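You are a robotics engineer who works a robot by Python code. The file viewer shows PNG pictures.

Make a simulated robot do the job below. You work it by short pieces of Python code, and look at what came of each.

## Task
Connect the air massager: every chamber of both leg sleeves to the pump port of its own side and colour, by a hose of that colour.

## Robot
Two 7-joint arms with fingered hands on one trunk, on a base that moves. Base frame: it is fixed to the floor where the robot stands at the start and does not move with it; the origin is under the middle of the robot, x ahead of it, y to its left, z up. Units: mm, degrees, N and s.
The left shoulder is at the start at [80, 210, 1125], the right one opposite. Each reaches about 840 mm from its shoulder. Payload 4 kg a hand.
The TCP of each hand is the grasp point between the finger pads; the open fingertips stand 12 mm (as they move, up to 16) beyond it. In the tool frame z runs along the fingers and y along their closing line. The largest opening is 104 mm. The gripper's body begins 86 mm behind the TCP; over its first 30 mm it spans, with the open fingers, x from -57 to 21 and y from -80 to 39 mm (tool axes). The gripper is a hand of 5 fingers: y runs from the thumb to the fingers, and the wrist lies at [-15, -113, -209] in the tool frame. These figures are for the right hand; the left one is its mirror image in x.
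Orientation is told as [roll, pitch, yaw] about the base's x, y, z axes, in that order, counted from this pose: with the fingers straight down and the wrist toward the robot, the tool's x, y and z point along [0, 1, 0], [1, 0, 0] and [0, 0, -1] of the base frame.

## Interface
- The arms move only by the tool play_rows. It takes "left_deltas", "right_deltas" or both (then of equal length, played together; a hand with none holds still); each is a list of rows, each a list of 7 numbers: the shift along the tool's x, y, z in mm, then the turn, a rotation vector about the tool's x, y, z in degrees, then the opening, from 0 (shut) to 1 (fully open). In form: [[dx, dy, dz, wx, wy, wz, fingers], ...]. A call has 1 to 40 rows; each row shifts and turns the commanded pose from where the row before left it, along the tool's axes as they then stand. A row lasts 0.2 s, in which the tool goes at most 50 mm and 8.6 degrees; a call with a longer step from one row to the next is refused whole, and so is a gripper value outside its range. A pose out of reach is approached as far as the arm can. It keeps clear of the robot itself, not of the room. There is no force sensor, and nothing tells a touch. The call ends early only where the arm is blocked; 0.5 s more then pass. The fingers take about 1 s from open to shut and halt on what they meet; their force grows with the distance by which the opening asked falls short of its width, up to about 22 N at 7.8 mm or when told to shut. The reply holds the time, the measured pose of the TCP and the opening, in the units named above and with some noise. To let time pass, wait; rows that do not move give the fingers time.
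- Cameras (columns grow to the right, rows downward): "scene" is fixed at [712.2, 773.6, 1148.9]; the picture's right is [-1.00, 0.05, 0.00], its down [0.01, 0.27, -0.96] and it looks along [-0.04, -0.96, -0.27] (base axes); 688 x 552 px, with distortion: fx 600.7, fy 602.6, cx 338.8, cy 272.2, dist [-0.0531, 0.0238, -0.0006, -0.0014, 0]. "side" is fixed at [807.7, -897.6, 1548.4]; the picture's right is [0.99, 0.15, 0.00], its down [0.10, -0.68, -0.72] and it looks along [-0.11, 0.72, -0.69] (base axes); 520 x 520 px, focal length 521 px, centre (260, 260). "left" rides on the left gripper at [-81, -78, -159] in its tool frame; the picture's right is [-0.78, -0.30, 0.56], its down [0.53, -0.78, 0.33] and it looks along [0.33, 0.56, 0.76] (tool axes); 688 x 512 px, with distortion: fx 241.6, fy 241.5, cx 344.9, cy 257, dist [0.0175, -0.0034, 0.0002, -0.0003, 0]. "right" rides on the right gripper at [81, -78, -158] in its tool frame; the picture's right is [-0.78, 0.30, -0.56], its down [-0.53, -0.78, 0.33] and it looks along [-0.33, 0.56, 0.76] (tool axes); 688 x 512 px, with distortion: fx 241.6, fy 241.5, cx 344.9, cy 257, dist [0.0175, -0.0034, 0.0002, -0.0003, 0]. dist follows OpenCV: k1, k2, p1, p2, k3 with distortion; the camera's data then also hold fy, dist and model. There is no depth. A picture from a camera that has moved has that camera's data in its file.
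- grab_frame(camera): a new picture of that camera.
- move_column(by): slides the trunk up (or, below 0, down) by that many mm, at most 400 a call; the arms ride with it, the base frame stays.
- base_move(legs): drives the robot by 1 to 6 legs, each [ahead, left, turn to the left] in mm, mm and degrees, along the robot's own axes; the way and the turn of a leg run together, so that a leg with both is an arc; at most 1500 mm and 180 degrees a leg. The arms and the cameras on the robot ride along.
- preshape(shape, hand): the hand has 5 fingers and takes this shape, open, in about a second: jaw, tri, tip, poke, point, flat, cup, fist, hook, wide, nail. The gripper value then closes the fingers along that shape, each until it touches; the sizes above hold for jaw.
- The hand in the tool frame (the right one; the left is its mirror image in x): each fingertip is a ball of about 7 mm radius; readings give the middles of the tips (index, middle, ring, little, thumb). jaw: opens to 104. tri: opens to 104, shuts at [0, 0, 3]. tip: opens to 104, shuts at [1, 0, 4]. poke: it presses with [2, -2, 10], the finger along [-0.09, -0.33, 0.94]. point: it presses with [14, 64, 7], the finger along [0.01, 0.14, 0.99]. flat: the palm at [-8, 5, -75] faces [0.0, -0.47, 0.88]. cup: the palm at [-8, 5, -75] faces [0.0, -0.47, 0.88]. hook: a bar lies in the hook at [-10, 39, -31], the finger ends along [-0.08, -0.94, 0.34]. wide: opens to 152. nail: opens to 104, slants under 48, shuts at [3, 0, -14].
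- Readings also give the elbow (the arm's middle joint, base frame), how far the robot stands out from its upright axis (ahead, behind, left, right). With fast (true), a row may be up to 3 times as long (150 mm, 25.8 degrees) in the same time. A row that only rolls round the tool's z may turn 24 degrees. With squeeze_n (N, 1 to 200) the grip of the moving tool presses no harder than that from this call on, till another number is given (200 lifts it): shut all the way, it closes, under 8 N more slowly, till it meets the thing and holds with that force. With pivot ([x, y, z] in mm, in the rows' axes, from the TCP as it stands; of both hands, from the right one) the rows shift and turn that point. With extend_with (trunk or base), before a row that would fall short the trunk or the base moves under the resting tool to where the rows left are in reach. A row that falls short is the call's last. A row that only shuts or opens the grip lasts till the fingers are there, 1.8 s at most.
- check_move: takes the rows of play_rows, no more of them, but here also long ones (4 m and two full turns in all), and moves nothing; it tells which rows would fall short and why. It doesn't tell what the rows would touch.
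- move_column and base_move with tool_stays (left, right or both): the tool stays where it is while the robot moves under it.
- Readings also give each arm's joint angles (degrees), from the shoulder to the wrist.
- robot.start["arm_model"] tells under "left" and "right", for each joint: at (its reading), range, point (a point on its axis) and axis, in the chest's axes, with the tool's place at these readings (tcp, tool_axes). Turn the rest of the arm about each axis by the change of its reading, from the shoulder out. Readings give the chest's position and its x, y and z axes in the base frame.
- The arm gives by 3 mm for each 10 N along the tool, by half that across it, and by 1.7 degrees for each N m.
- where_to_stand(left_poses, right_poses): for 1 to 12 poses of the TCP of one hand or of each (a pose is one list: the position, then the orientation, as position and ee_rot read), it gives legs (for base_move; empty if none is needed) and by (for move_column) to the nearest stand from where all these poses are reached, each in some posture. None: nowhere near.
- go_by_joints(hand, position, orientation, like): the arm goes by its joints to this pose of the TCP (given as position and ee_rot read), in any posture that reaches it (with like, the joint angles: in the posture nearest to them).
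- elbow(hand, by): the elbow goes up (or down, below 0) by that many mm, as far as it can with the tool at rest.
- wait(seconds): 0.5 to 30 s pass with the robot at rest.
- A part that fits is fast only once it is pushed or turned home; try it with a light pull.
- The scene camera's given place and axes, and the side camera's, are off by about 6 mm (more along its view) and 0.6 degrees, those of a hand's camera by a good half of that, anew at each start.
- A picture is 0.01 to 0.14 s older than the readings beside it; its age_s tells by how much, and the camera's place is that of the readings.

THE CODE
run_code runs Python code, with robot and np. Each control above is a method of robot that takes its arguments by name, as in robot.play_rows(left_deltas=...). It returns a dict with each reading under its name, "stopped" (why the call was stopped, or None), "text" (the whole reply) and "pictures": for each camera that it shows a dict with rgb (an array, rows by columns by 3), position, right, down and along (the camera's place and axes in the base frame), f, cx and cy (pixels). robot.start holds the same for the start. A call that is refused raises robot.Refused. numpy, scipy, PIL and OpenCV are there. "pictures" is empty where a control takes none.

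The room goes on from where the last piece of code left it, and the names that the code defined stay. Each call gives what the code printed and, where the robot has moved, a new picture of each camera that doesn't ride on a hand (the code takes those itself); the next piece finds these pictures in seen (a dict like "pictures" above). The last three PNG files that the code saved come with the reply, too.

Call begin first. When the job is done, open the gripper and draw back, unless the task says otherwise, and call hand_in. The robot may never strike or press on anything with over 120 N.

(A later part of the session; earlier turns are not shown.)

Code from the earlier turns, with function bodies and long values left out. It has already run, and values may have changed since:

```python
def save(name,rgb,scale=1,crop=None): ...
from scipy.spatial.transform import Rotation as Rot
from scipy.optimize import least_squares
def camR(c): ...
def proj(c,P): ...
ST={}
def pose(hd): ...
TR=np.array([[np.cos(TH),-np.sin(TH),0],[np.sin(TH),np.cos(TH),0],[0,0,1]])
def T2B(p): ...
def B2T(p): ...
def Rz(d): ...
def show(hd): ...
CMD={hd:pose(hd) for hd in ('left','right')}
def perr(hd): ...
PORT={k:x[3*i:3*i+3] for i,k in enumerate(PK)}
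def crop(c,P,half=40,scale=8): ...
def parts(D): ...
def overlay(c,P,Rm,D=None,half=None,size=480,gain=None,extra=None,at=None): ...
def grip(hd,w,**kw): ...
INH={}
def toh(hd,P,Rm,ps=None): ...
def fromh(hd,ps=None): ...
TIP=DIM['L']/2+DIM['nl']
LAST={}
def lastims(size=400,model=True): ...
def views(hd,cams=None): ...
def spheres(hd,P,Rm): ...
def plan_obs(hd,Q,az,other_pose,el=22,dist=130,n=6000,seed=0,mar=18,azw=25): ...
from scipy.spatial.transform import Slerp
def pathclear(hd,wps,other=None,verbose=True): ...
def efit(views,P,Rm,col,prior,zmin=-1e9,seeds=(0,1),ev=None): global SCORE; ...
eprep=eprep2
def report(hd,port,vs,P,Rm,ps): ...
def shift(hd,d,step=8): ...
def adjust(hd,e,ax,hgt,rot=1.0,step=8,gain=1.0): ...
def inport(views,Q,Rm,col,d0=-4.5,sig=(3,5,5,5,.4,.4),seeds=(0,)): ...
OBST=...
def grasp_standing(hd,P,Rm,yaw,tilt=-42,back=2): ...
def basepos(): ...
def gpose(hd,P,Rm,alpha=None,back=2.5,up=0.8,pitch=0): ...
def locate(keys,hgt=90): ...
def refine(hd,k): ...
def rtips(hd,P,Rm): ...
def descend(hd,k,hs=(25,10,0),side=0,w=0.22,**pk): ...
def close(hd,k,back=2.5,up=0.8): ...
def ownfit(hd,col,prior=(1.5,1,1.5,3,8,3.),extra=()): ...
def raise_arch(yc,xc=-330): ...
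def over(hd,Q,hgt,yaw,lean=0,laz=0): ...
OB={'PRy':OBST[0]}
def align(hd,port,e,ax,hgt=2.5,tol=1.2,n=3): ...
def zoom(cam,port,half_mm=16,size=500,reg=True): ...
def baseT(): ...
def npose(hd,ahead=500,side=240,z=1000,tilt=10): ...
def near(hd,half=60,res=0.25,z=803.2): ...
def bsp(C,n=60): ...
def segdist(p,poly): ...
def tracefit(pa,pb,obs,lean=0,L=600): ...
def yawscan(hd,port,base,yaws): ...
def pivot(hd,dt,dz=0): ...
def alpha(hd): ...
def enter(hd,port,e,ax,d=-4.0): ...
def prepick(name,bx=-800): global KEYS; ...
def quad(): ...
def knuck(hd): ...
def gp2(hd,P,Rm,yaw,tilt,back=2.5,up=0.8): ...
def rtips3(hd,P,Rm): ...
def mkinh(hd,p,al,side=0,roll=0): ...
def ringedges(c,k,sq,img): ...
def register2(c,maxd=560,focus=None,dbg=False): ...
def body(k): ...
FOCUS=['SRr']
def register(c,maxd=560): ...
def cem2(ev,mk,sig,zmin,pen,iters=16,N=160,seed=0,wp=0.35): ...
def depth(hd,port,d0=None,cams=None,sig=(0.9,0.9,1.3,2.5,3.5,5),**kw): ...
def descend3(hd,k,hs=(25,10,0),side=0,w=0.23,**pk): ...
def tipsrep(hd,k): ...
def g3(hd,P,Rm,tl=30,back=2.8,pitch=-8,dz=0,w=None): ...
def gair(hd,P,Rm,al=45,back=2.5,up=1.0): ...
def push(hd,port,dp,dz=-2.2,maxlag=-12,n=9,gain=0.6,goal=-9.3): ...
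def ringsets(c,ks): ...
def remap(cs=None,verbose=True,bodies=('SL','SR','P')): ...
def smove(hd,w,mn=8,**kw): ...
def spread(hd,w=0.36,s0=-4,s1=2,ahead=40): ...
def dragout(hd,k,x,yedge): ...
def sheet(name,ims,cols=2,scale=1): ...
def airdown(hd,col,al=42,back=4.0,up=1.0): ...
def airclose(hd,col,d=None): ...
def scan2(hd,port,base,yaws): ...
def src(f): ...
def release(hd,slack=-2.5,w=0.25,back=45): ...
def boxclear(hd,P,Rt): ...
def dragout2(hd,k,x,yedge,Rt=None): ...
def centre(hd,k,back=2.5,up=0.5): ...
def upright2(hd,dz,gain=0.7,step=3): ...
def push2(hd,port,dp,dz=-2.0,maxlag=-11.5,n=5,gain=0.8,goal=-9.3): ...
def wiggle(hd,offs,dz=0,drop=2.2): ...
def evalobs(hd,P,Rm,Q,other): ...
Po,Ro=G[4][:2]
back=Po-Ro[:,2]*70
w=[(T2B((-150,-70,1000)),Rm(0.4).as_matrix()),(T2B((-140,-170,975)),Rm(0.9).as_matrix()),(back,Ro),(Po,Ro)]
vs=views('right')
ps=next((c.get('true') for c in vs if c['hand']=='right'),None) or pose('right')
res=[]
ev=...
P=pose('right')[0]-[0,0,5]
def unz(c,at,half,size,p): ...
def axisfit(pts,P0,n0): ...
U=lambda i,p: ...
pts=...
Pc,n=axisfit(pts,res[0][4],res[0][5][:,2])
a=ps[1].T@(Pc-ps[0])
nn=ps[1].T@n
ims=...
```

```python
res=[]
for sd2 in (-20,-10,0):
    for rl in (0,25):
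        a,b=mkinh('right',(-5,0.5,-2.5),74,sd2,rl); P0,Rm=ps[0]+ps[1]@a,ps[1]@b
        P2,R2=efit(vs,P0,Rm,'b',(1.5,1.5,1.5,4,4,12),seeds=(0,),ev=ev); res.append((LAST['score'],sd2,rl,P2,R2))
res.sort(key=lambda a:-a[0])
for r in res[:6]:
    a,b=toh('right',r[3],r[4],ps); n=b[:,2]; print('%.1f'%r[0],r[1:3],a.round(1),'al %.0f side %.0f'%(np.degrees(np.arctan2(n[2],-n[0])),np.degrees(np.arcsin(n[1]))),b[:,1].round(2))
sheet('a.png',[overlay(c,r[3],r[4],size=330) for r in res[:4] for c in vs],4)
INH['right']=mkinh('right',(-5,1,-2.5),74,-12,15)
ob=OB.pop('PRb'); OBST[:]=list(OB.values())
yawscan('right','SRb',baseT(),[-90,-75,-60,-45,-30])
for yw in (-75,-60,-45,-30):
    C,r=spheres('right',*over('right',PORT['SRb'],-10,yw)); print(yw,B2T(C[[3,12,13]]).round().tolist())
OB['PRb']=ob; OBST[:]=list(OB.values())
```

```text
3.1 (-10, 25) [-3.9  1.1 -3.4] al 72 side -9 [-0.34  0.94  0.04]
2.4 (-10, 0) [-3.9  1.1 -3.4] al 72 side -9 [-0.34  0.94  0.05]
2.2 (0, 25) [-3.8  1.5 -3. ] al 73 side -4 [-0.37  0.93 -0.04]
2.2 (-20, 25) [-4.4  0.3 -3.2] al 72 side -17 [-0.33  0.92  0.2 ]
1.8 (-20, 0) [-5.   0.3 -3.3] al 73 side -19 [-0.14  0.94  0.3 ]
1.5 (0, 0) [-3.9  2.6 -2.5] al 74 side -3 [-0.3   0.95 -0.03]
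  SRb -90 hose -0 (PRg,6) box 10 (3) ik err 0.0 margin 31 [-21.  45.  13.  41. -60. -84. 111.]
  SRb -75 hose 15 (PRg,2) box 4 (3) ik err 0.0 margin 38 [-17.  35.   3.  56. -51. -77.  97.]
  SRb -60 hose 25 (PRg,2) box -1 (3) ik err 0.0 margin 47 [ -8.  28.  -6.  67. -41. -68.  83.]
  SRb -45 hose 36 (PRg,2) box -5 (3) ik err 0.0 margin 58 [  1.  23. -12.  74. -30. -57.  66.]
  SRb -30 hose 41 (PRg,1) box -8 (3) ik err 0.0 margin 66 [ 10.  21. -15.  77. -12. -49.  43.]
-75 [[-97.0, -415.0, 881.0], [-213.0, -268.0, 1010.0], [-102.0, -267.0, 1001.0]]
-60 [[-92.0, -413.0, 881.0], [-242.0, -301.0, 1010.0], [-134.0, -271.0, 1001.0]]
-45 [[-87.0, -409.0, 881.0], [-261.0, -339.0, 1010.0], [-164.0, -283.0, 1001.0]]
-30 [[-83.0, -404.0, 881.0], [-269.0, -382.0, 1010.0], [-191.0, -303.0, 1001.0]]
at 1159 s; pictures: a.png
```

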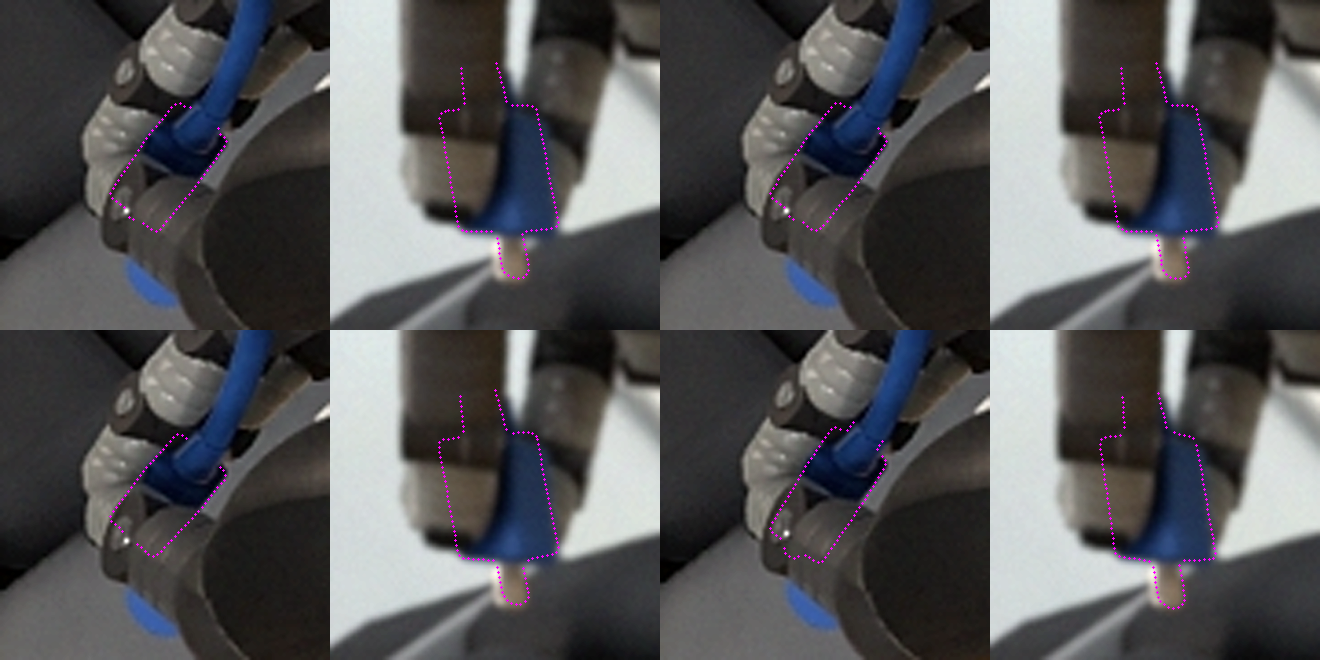

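```python
INH['right']=mkinh('right',(-4.2,1,-3.2),73,-11,20)
oth=over('right',PORT['SRb'],0,-60)
G=[]
for az,s_ in ((125,1),(150,2),(175,3)):
    G+=plan_obs('left',PORT['SRb'],az,oth,el=17,dist=120,n=12000,seed=s_,mar=20,azw=15)
```

```text
obs [-129. -196.  988.] [-67. -81.  20.] (129, 16, 339, 26) [ 24.  36. -76.  51.  28.  57.  22.]
obs [-135. -238.  944.] [-31. -67. -31.] (126, 17, 344, 25) [ 21.  45. -84.  47.  18.  49.  43.]
obs [-152. -165.  917.] [  2. -53. -34.] (134, 18, 366, 39) [ 49.  30. -90.  81.  44.   8. -15.]
obs [-164. -221.  923.] [-20. -60. -24.] (137, 18, 354, 50) [ 39.  33. -90.  72.  33.  23.  12.]
obs [-144. -231.  951.] [-42. -72.  21.] (150, 19, 286, 27) [  8.  21. -61.  62.  57.  48. -26.]
obs [-152. -210.  903.] [ 28. -47. -36.] (150, 16, 287, 31) [  -5.   12.  -34.   79.  101.   23. -112.]
obs [-138. -268.  908.] [ -3. -56. -32.] (146, 19, 291, 22) [ 17.  28. -67.  67.  55.  15. -27.]
obs [-152. -204.  909.] [ -3. -55. -15.] (146, 19, 308, 31) [ 13.  11. -49.  78.  75.  17. -65.]
obs [-175. -239.  860.] [ -9. -50.  14.] (167, 16, 251, 23) [-29.  19. -29.  60.  95.  60. -71.]
obs [-153. -260.  912.] [-18. -59.  -9.] (151, 19, 295, 24) [ 10.  19. -59.  69.  64.  26. -38.]
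obs [-197. -258.  860.] [-27. -39.  -7.] (150, 20, 328, 30) [ 27.  16. -73.  78. 118.  13. -80.]
obs [-162. -192.  918.] [  4. -65. -19.] (146, 14, 313, 44) [ 27.  11. -66.  75.  50.  29. -42.]
at 1159 s; pictures: none, as the robot has not moved
```

```python
V0=(vs,ps)
Pb=T2B((-165,-200,935)); Rb=Slerp([0,1],Rot.from_matrix([CMD['left'][1],G[8][1]]))(0.6).as_matrix()
smove('left',[(back,Ro),(Pb,Rb)],step=15,astep=5)
ob=OB.pop('PRb'); OBST[:]=list(OB.values())
Rt=over('right',PORT['SRb'],28,-60)
smove('right',[Rt],mn=2,step=10,astep=4)
OB['PRb']=ob; OBST[:]=list(OB.values())
pathclear('left',[G[8][:2]]); print(ST['right_fingertips'])
quad()
```

```text
clearance (40, 1, array([-114., -279.,  955.])) joint margin 49 q2min 10 q end [ 17.  10. -59.  80.  75.  31. -62.]
 clearance (1, 0, array([ -99., -389.,  878.])) joint margin 41 q2min 19 q end [ -2.  30. -14.  73. -36. -74.  81.]
Traceback (most recent call last):
  File "code278", line 7, in <module>
    smove('right',[Rt],mn=2,step=10,astep=4)
    ~~~~~^^^^^^^^^^^^^^^^^^^^^^^^^^^^^^^^^^^
  File "code212", line 2, in smove
    if pathclear(hd,w)<mn: raise Stop('clearance')
                           ^^^^^^^^^^^^^^^^^^^^^^^
Stop: clearance
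at 1162 s; pictures: scene, side
```

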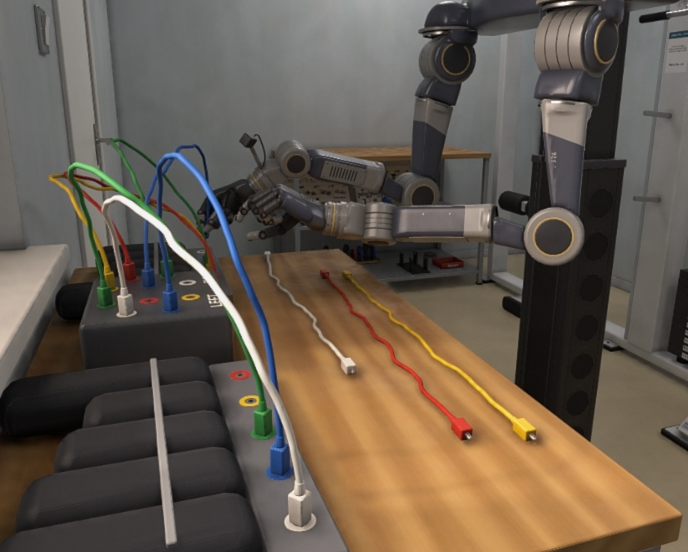

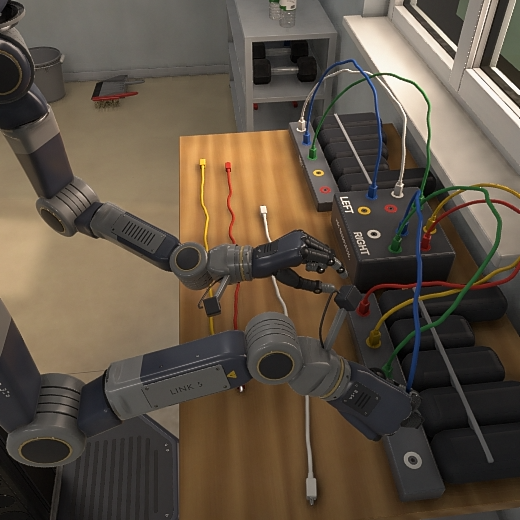

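```python
smove('right',[Rt],mn=-2,step=10,astep=4)
OB['PRb']=ob; OBST[:]=list(OB.values())
pathclear('left',[G[8][:2]]); print(ST['right_fingertips'])
quad()
```

```text
clearance (1, 0, array([ -99., -389.,  878.])) joint margin 41 q2min 19 q end [ -2.  30. -14.  73. -36. -74.  81.]
 clearance (27, 1, array([-175., -239.,  860.])) joint margin 49 q2min 13 q end [-15.  24. -54.  60. 106.  66. -70.]
[[6.9, 2.3, 0.8], [-9.5, 11.6, 3.2], [-25.0, -4.5, -66.0], [-37.0, -4.4, -69.4], [2.6, -5.1, -1.0]]
at 1164 s; pictures: scene, side, a.png
```

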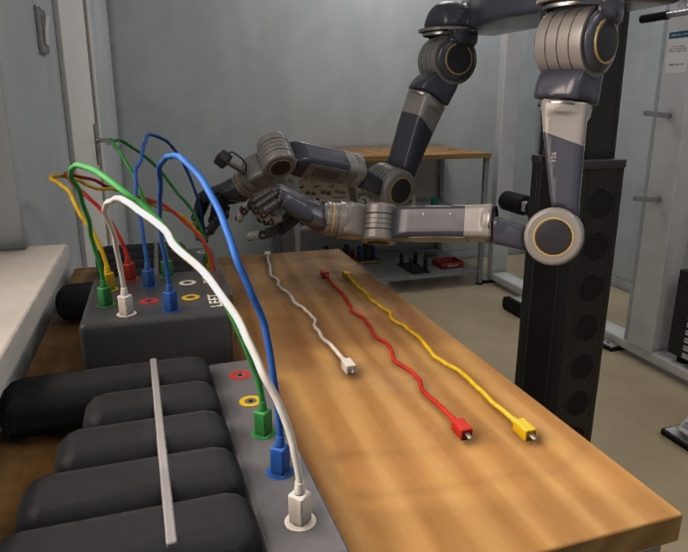

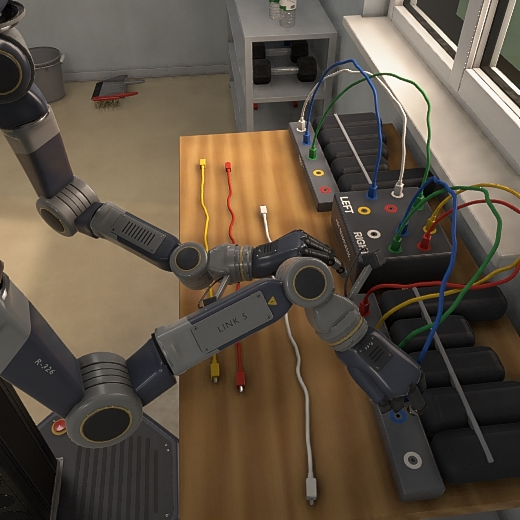

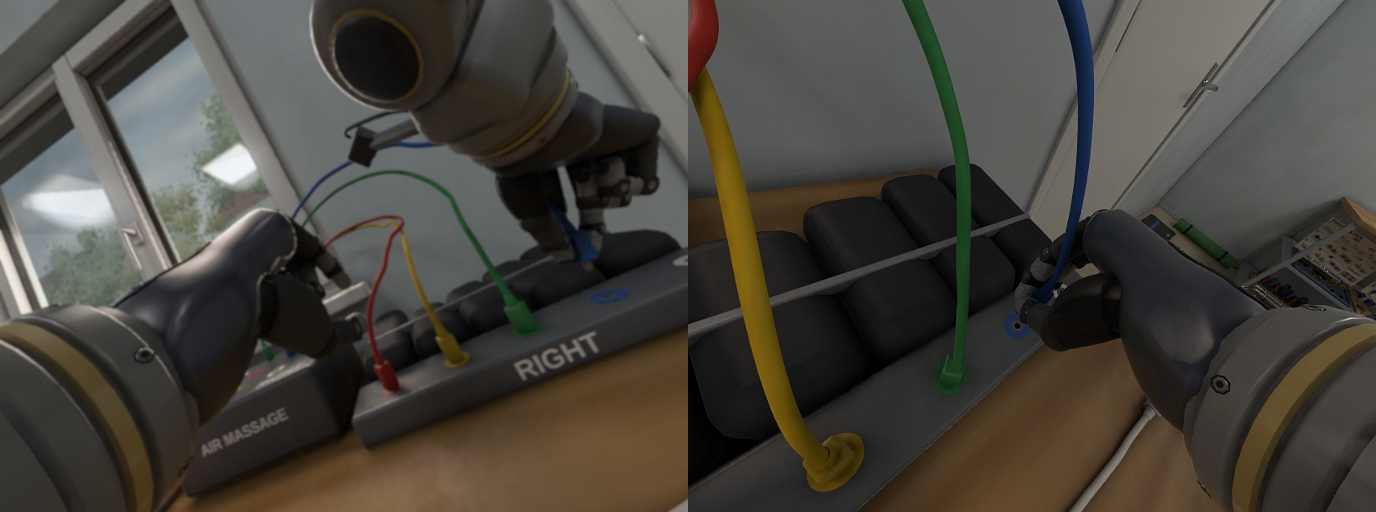

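```python
def carry(c,ps0,ps1):
    # move a view taken with the hand at ps0 to where it would be with the hand at ps1
    dR=ps1[1]@ps0[1].T; c2=dict(c); f=lambda p:ps1[0]+dR@(np.array(p,float)-ps0[0])
    c2['position']=f(c['position'])
    for k in ('right','down','along'): c2[k]=dR@np.array(c[k])
    c2['caps']=[(f(cp[0]),f(cp[1]))+tuple(cp[2:]) for cp in c['caps']]
    return c2
print(vs[1].keys(), vs[1]['caps'][0]); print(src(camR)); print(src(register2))
va=views('right'); psa=next((c.get('true') for c in va if c['hand']=='right'),None) or pose('right')
smove('left',[G[8][:2]],step=15,astep=5)
vb=views('right'); psb=next((c.get('true') for c in vb if c['hand']=='right'),None) or pose('right')
allv=[vb[0],vb[1],carry(va[1],psa,psb),carry(V0[0][1],V0[1],psb)]
P0,R0=fromh('right',psb)
P,Rm=efit(allv,P0,R0,'b',(2,2,2,5,6,15),seeds=(0,1,2))
e,ax=report('right','SRb',allv,P,Rm,psb); print(INH['right'][1][:,2])
sheet('a.png',lastims(330)+lastims(330,False),4)
```

```text
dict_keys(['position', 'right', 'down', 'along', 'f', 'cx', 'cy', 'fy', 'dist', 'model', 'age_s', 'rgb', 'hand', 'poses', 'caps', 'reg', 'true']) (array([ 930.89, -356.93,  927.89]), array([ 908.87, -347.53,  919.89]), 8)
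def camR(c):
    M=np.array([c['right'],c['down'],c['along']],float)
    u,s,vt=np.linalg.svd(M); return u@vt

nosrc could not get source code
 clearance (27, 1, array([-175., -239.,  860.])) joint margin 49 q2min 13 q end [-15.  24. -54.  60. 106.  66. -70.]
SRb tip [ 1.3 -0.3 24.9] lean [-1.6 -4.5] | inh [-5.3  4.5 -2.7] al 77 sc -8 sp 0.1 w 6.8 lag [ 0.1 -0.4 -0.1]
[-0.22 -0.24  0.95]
at 1166 s; pictures: scene, side, a.png
```

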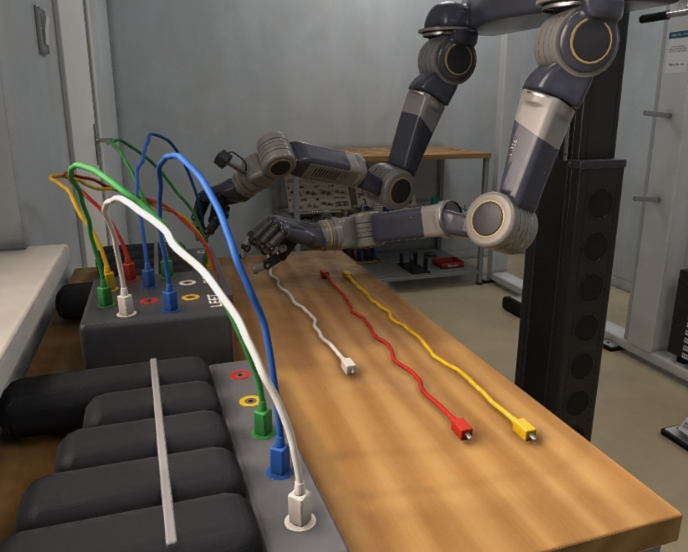

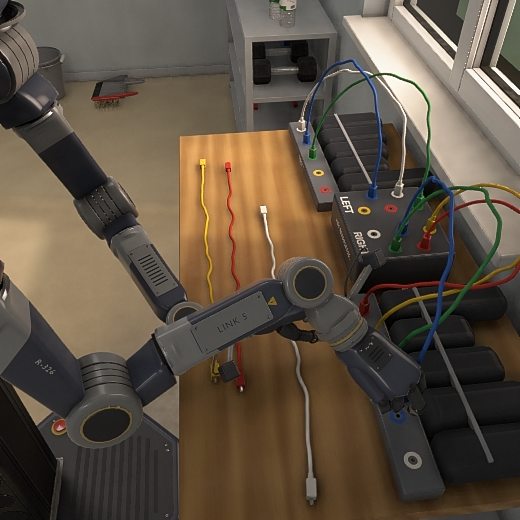

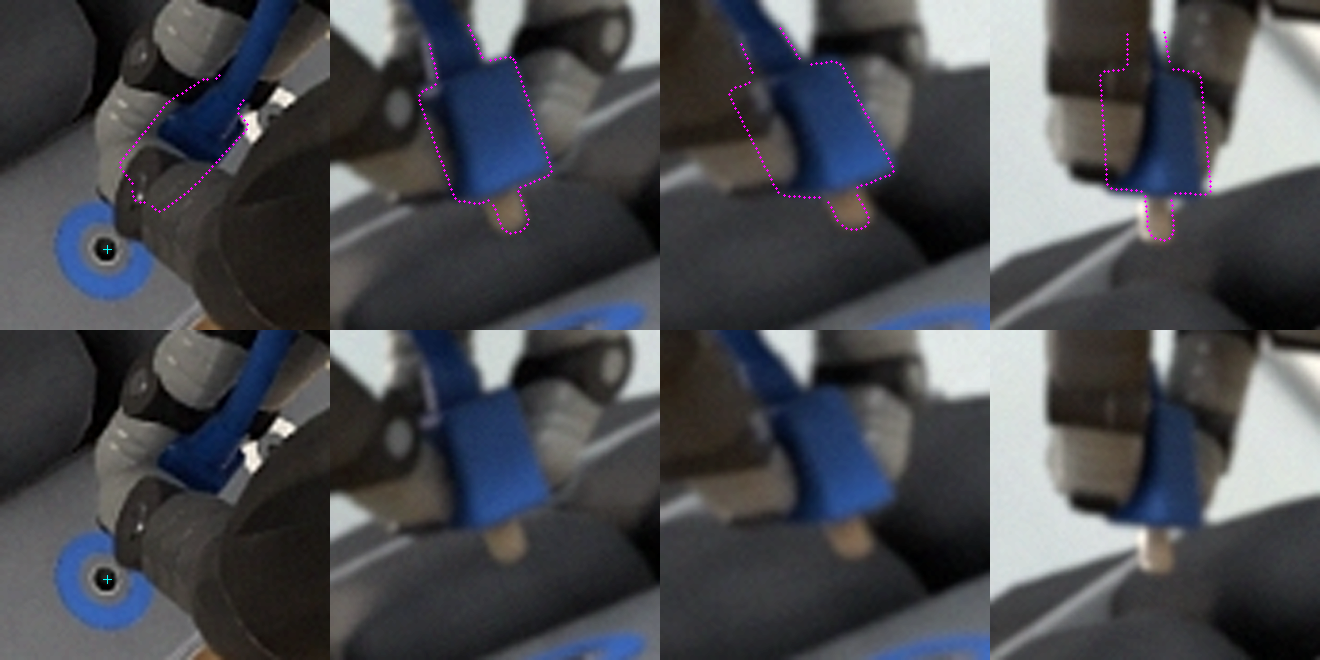

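```python
CAR=[(va[1],psa),(V0[0][1],V0[1])]
def mmeasure(prior=(1.5,1.5,1.5,3,3,6)):
    vb=views('right'); psb=next((c.get('true') for c in vb if c['hand']=='right'),None) or pose('right')
    allv=vb+[carry(c,p,psb) for c,p in CAR]
    P,Rm=efit(allv,*fromh('right',psb),'b',prior,seeds=(0,1))
    return report('right','SRb',allv,P,Rm,psb)
adjust('right',e,ax,5,rot=0.6)
e,ax=mmeasure(); print(knuck('right'))
sheet('a.png',lastims(330)+lastims(330,False),4)
```

```text
SRb tip [-0.7  0.4  6. ] lean [ 1.  -1.9] | inh [-4.9  4.  -2.2] al 75 sc -15 sp 0.0 w 6.8 lag [ 0.2 -0.7 -1.4]
(np.float64(13.1), 3)
at 1167 s; pictures: scene, side, a.png
```

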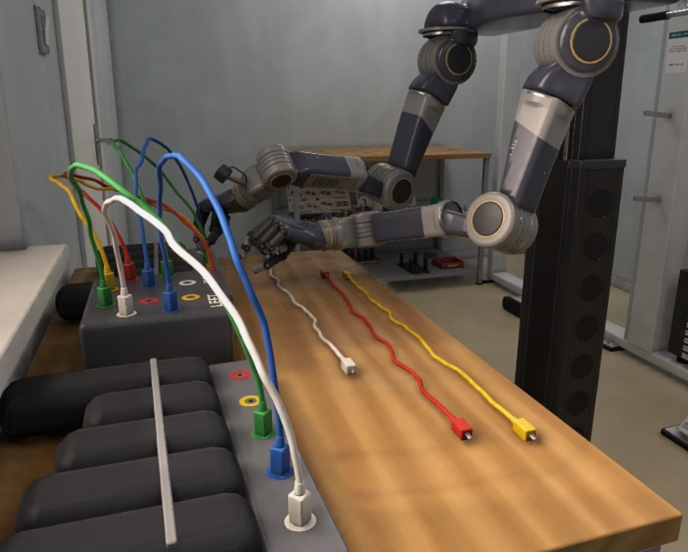

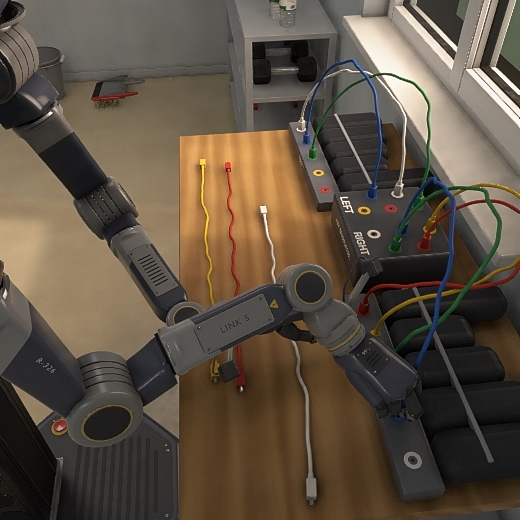

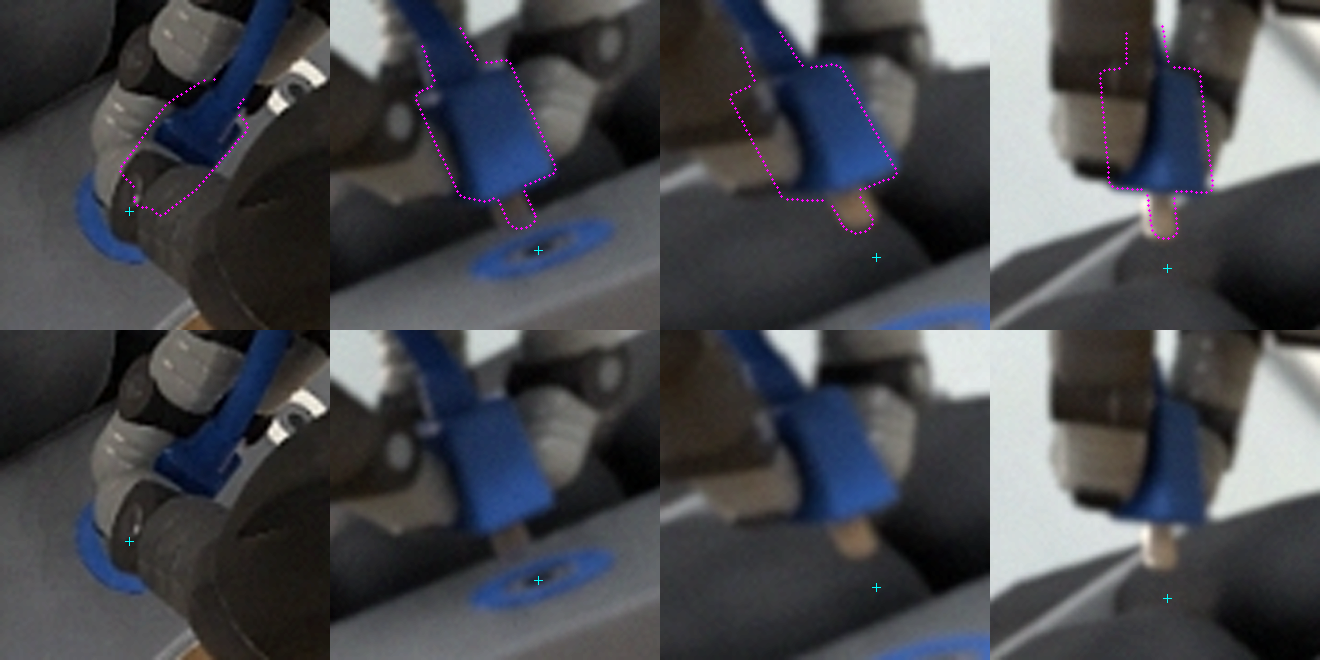

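```python
adjust('right',e,ax,2.0,rot=0.3,step=3)
sheet('a.png',[zoom('left','SRb',half_mm=20,size=600),zoom('right','SRb',half_mm=25,size=600),zoom('side','SRb',half_mm=25,size=600)],3)
```

```text
at 1168 s; pictures: scene, side, a.png
```

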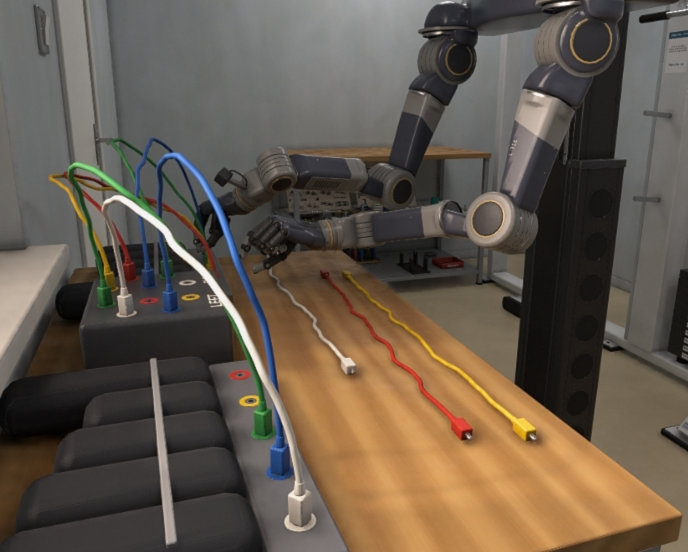

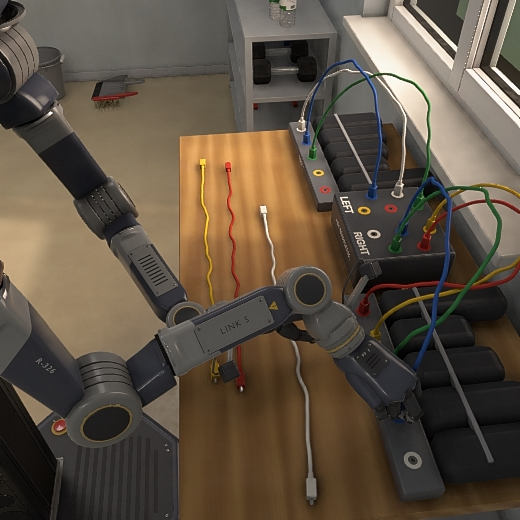

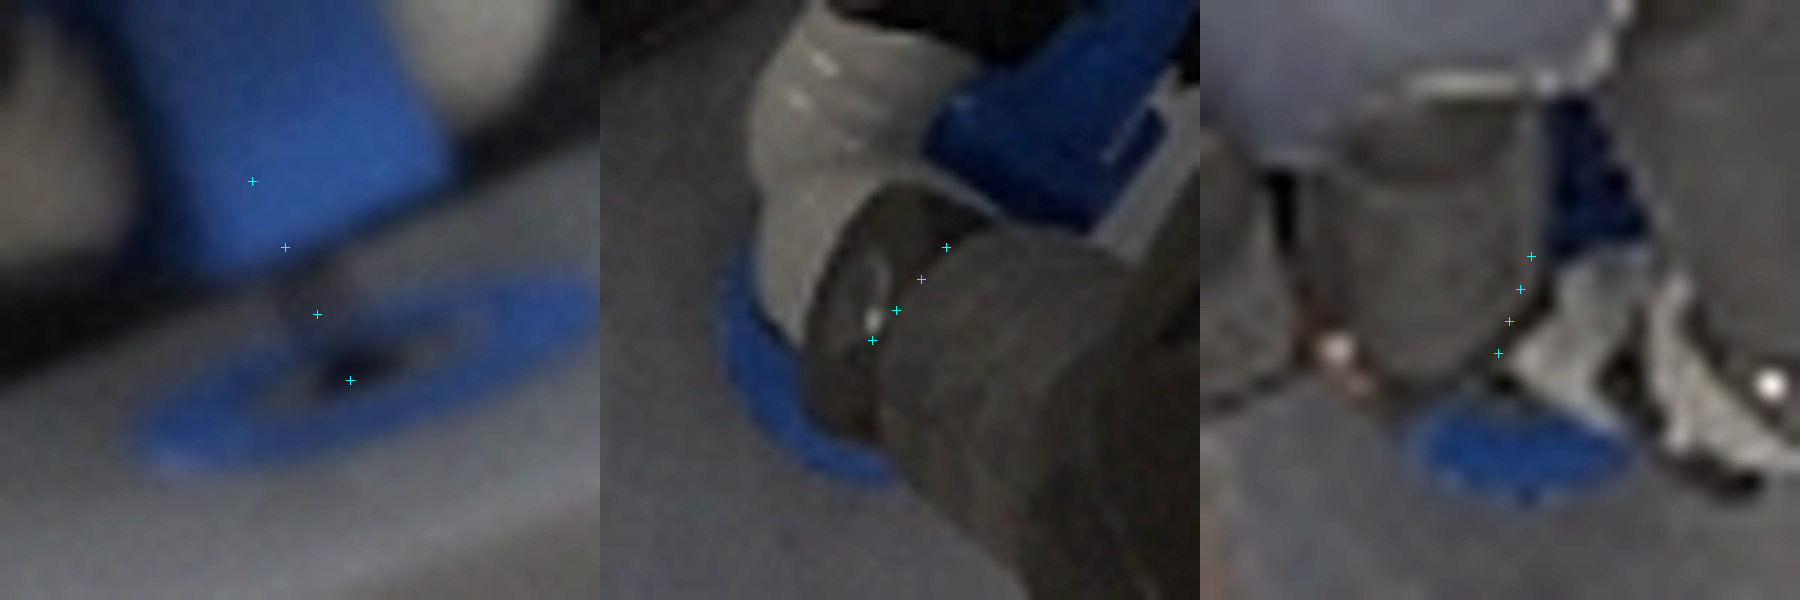

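```python
z0=pose('right')[0][2]
shift('right',TR@np.array([0,-0.5,-6]),step=2)
print(pose('right')[0][2]-z0,perr('right')[0]@TR,ST['right_fingertips'][:2],ST['right_fingertips'][4])
sheet('a.png',[zoom('left','SRb',half_mm=25,size=600),zoom('right','SRb',half_mm=25,size=600)],2)
```

```text
-3.300000000000068 [-0.06 -1.05 -1.49] [[8.2, 1.6, 1.8], [-12.0, 10.7, 4.5]] [2.5, -3.1, 0.0]
at 1171 s; pictures: scene, side, a.png
```

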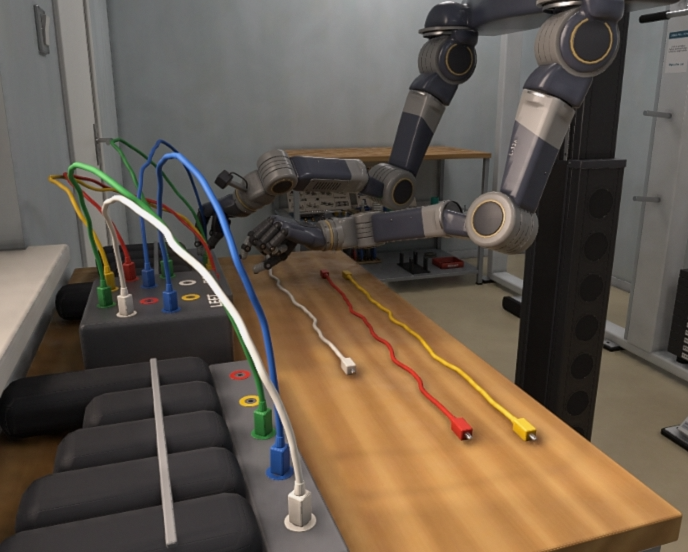

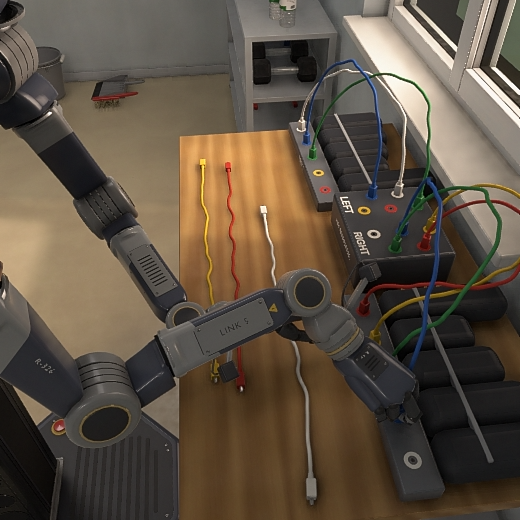

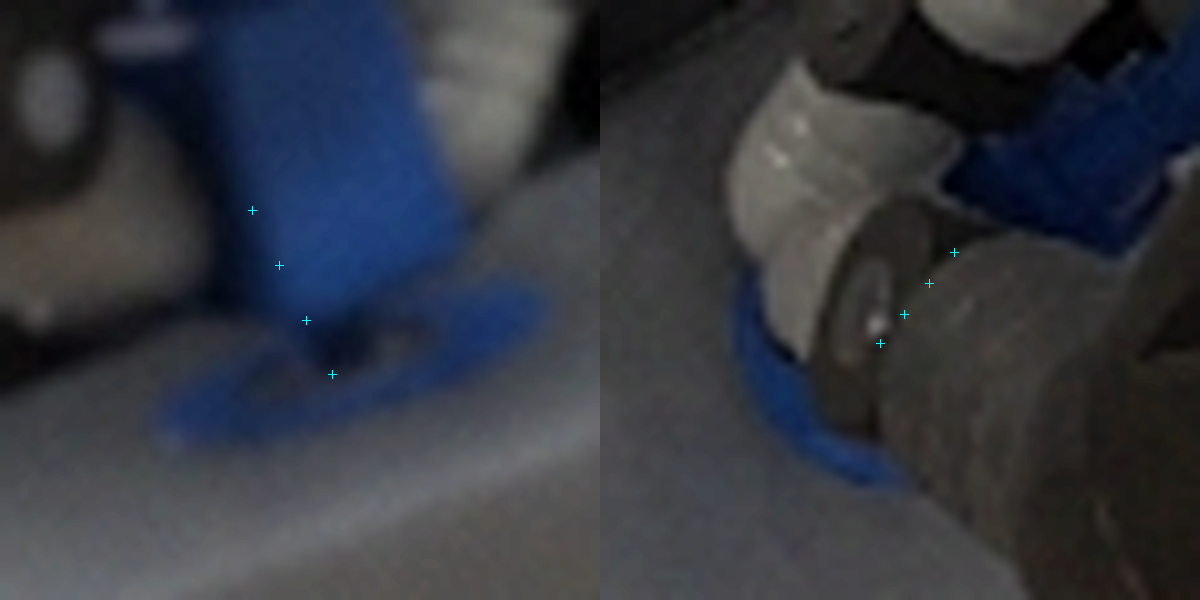

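```python
INH['right']=mkinh('right',(-7,2,-1),85,-12,20)
dp=depth('right','SRb',sig=(3,3,3,7,9,20))
sheet('a.png',lastims(500)+lastims(500,False),2); print(ST['right_fingertips'])
```

```text
SRb depth -4.8 lean [-6.1 -6.1] off [ 0.1 -0.6] sc -2 cmd z 847.8 lag [-0.1 -1.1 -1.5] inh [-9.1  3.6 -0.6] al 84 knuck 4.9
[[8.2, 1.6, 1.8], [-12.0, 10.7, 4.5], [-25.0, -4.5, -66.0], [-37.0, -4.4, -69.4], [2.5, -3.1, 0.0]]
at 1172 s; pictures: a.png
```

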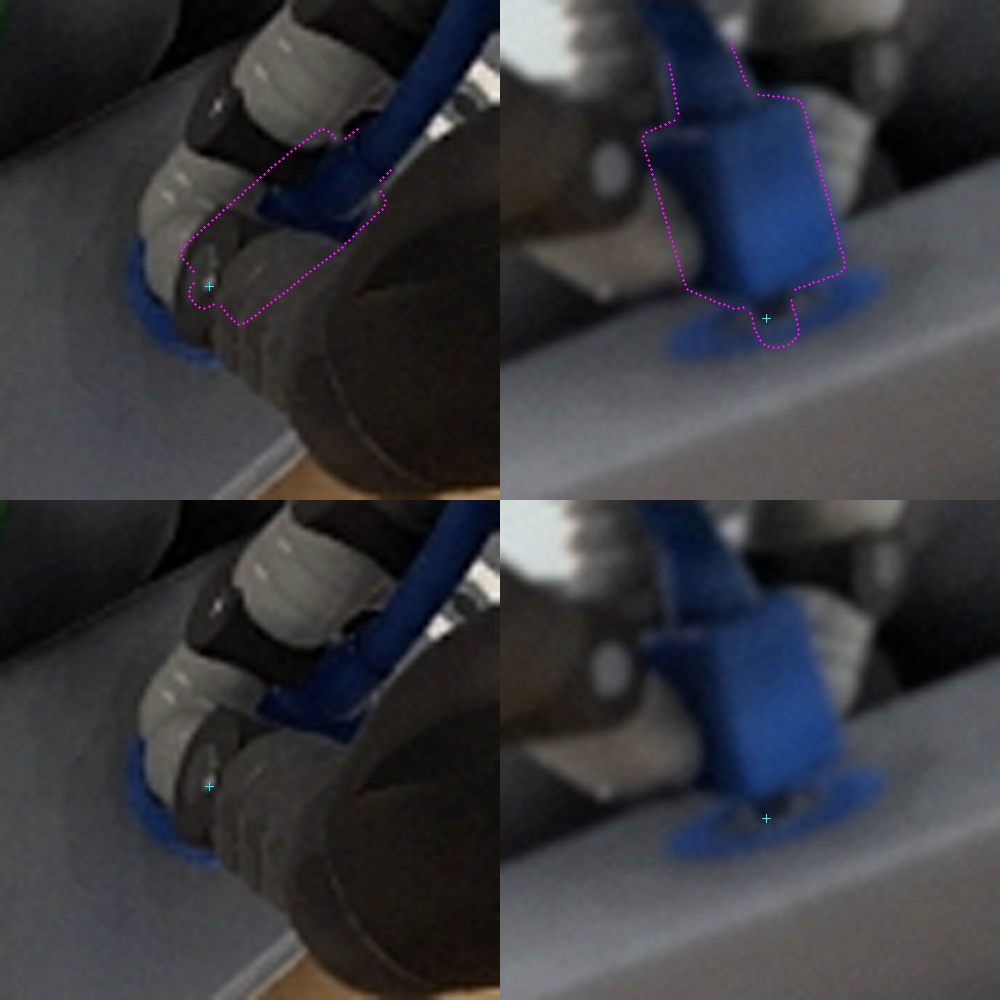

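```python
shift('right',TR@np.array([1.6,1.6,-2.0]),step=2)
dp=depth('right','SRb',sig=(2,2,2,5,6,12)); print(ST['right_fingertips'][:2],ST['right_fingertips'][4])
sheet('a.png',lastims(500)+lastims(500,False),2)
```

```text
SRb depth -3.7 lean [-6.  -5.8] off [-0.1 -0.5] sc 1 cmd z 845.8 lag [ 1.7  0.2 -3.4] inh [-9.3  4.2 -1.6] al 84 knuck 4.9
[[4.6, 0.2, 1.5], [-6.8, 10.6, 5.7]] [0.8, -3.8, 0.9]
at 1173 s; pictures: scene, side, a.png
```

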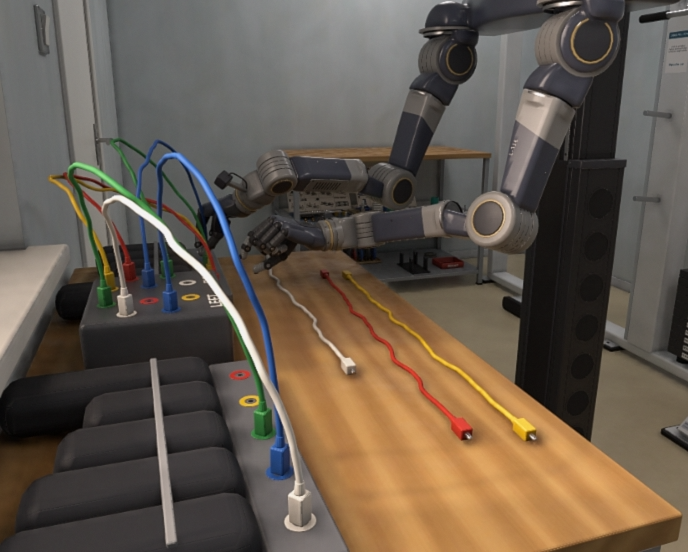

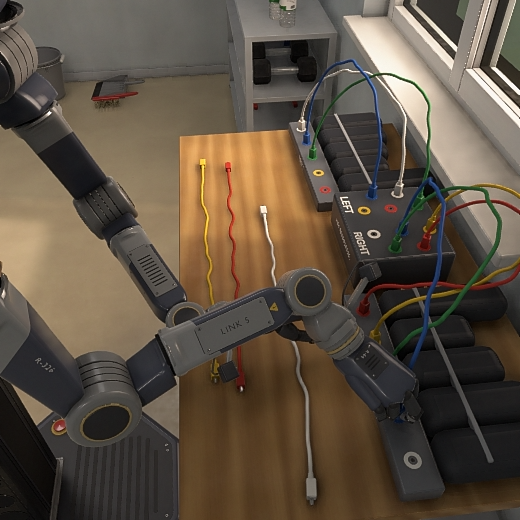

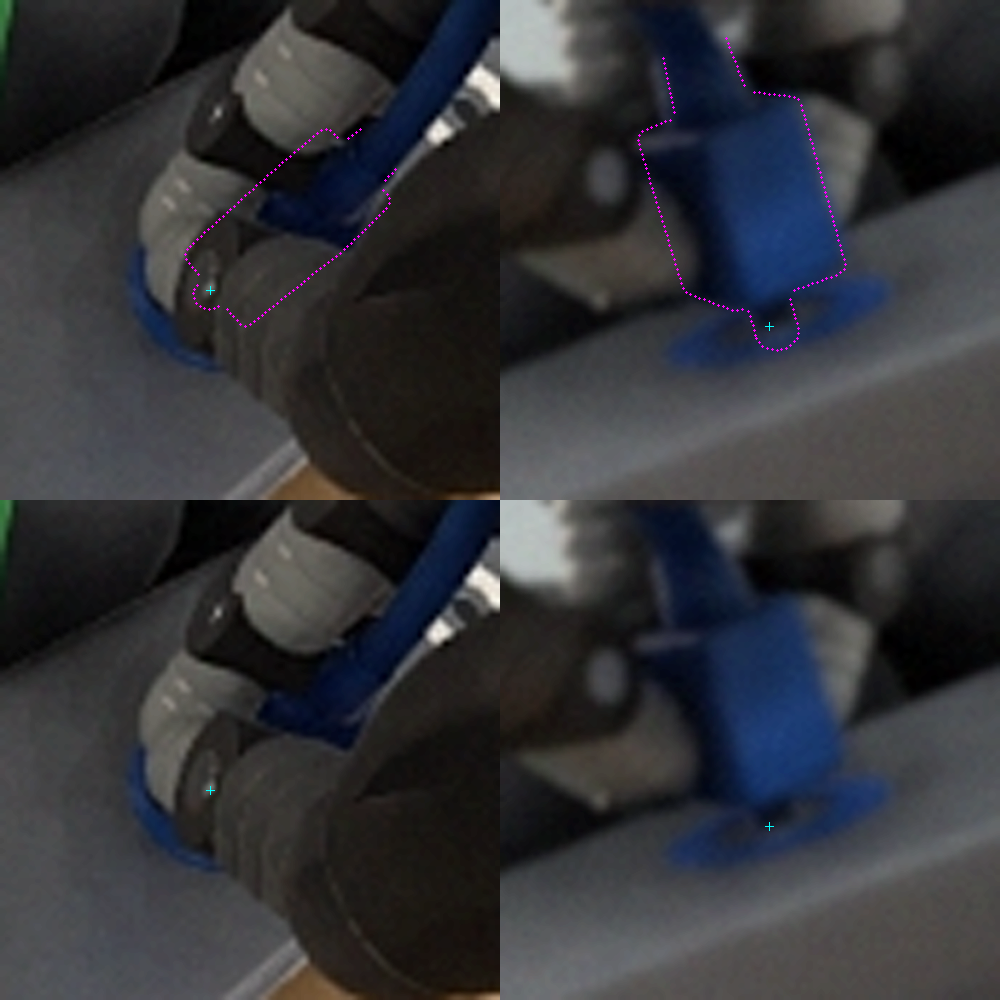

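```python
ims=[]
shift('right',TR@np.array([0,0,1.0]),step=2)
for w_ in (0.06,0.14,0.26):
    grip('right',w_); print(ST['right_fingertips'][:2],ST['right_fingertips'][4],perr('right')[0]@TR)
    ims+=[zoom('left','SRb',half_mm=30,size=400),zoom('right','SRb',half_mm=35,size=400)]
sheet('a.png',ims[0::2]+ims[1::2],3)
```

```text
[[8.6, 11.1, 3.7], [-9.4, 10.9, 3.4]] [0.5, -11.9, 1.9] [-1.36 -1.07 -0.09]
[[8.6, 12.6, 4.4], [-9.0, 14.4, 3.7]] [0.7, -14.2, 2.7] [-0.13 -1.49  0.01]
[[9.2, 20.1, 4.1], [-9.2, 20.1, 4.0]] [0.1, -20.3, 3.2] [-0.18 -1.28 -0.39]
at 1178 s; pictures: scene, side, a.png
```

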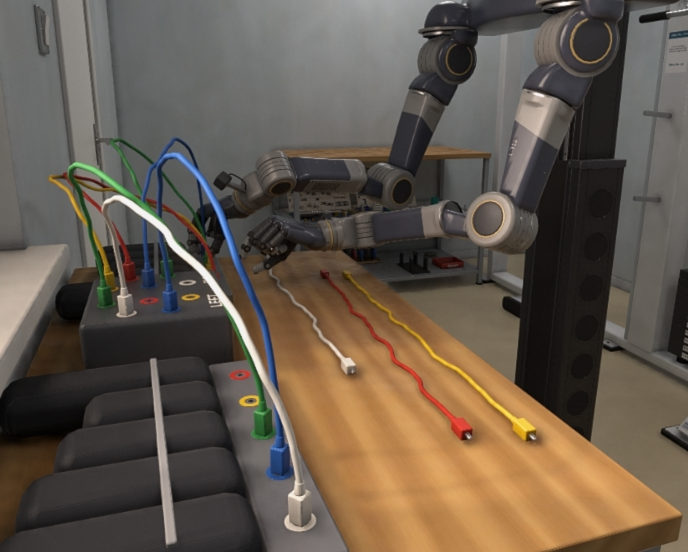

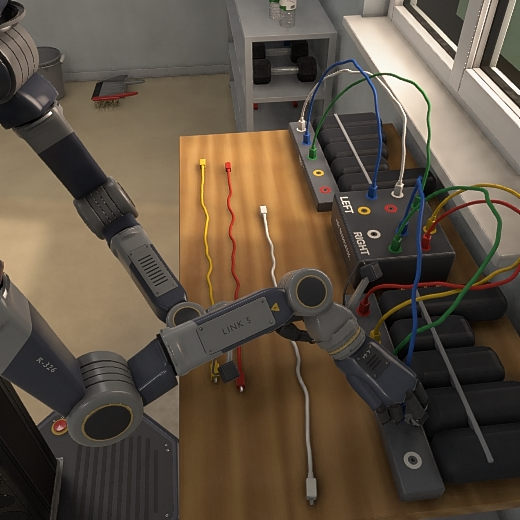

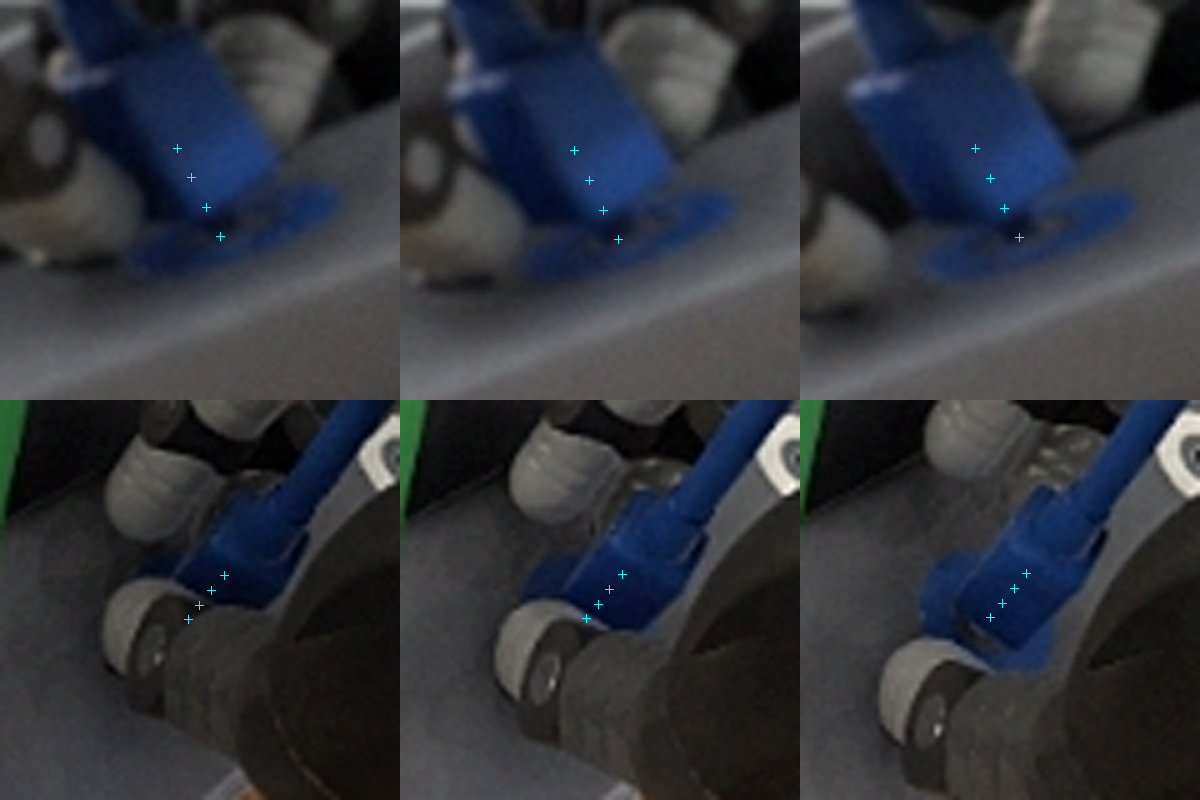

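```python
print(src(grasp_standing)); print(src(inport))
P,Rm=CMD['right']; xh=Rm[:,0].copy(); xh[2]=0; xh/=np.linalg.norm(xh); print(xh@TR)
ob=OB.pop('PRb'); OBST[:]=list(OB.values())
smove('right',[(P-xh*22+[0,0,6],None),(P-xh*45+[0,0,40],None)],mn=-5,step=8)
vs=views('right',('right','left','side')); LAST['cams']=('right','left')
res=[]
for yw in (-90,-70,-50,-30,-10,10):
    P2,R2,dp=inport(vs,PORT['SRb'],TR@Rz(yw)@np.array([[0,1,0],[1,0,0],[0,0,-1.]]),'b',d0=-4.5,sig=(2,6,6,8,.4,.4),seeds=(0,)); y_=R2[:,1]@TR
    res.append((LAST['score'],P2,R2,dp)); print(yw,'sc %.1f depth %.1f yaw %.0f'%(LAST['score'],dp,np.degrees(np.arctan2(y_[1],y_[0]))),np.degrees(-(R2[:,2]@TR)[:2]).round(1))
res.sort(key=lambda a:-a[0]); _,Ps,Rs,dp=res[0]
sheet('a.png',[overlay(c,Ps,Rs,size=440) for c in vs],3)
```

```text
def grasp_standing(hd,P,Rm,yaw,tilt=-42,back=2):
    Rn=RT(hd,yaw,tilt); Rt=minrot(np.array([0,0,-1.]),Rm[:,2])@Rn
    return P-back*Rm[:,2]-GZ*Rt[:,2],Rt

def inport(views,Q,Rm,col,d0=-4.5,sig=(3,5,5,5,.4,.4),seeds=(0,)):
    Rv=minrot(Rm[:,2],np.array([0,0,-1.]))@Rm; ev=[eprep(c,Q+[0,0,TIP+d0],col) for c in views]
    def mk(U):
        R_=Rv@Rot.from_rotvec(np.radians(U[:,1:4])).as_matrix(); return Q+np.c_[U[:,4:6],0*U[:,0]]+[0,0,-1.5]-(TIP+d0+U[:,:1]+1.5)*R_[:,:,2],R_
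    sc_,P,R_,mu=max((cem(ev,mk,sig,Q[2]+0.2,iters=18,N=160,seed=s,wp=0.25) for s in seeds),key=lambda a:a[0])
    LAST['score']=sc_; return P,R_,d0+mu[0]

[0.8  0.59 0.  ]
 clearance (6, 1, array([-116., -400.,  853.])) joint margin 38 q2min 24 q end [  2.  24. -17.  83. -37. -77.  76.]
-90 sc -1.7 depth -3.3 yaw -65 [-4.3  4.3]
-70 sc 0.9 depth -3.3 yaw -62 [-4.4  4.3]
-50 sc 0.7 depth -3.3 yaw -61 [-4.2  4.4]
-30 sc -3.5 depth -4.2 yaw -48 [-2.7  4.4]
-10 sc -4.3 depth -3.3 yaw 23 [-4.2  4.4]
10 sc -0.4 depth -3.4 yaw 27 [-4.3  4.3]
at 1180 s; pictures: scene, side, a.png
```

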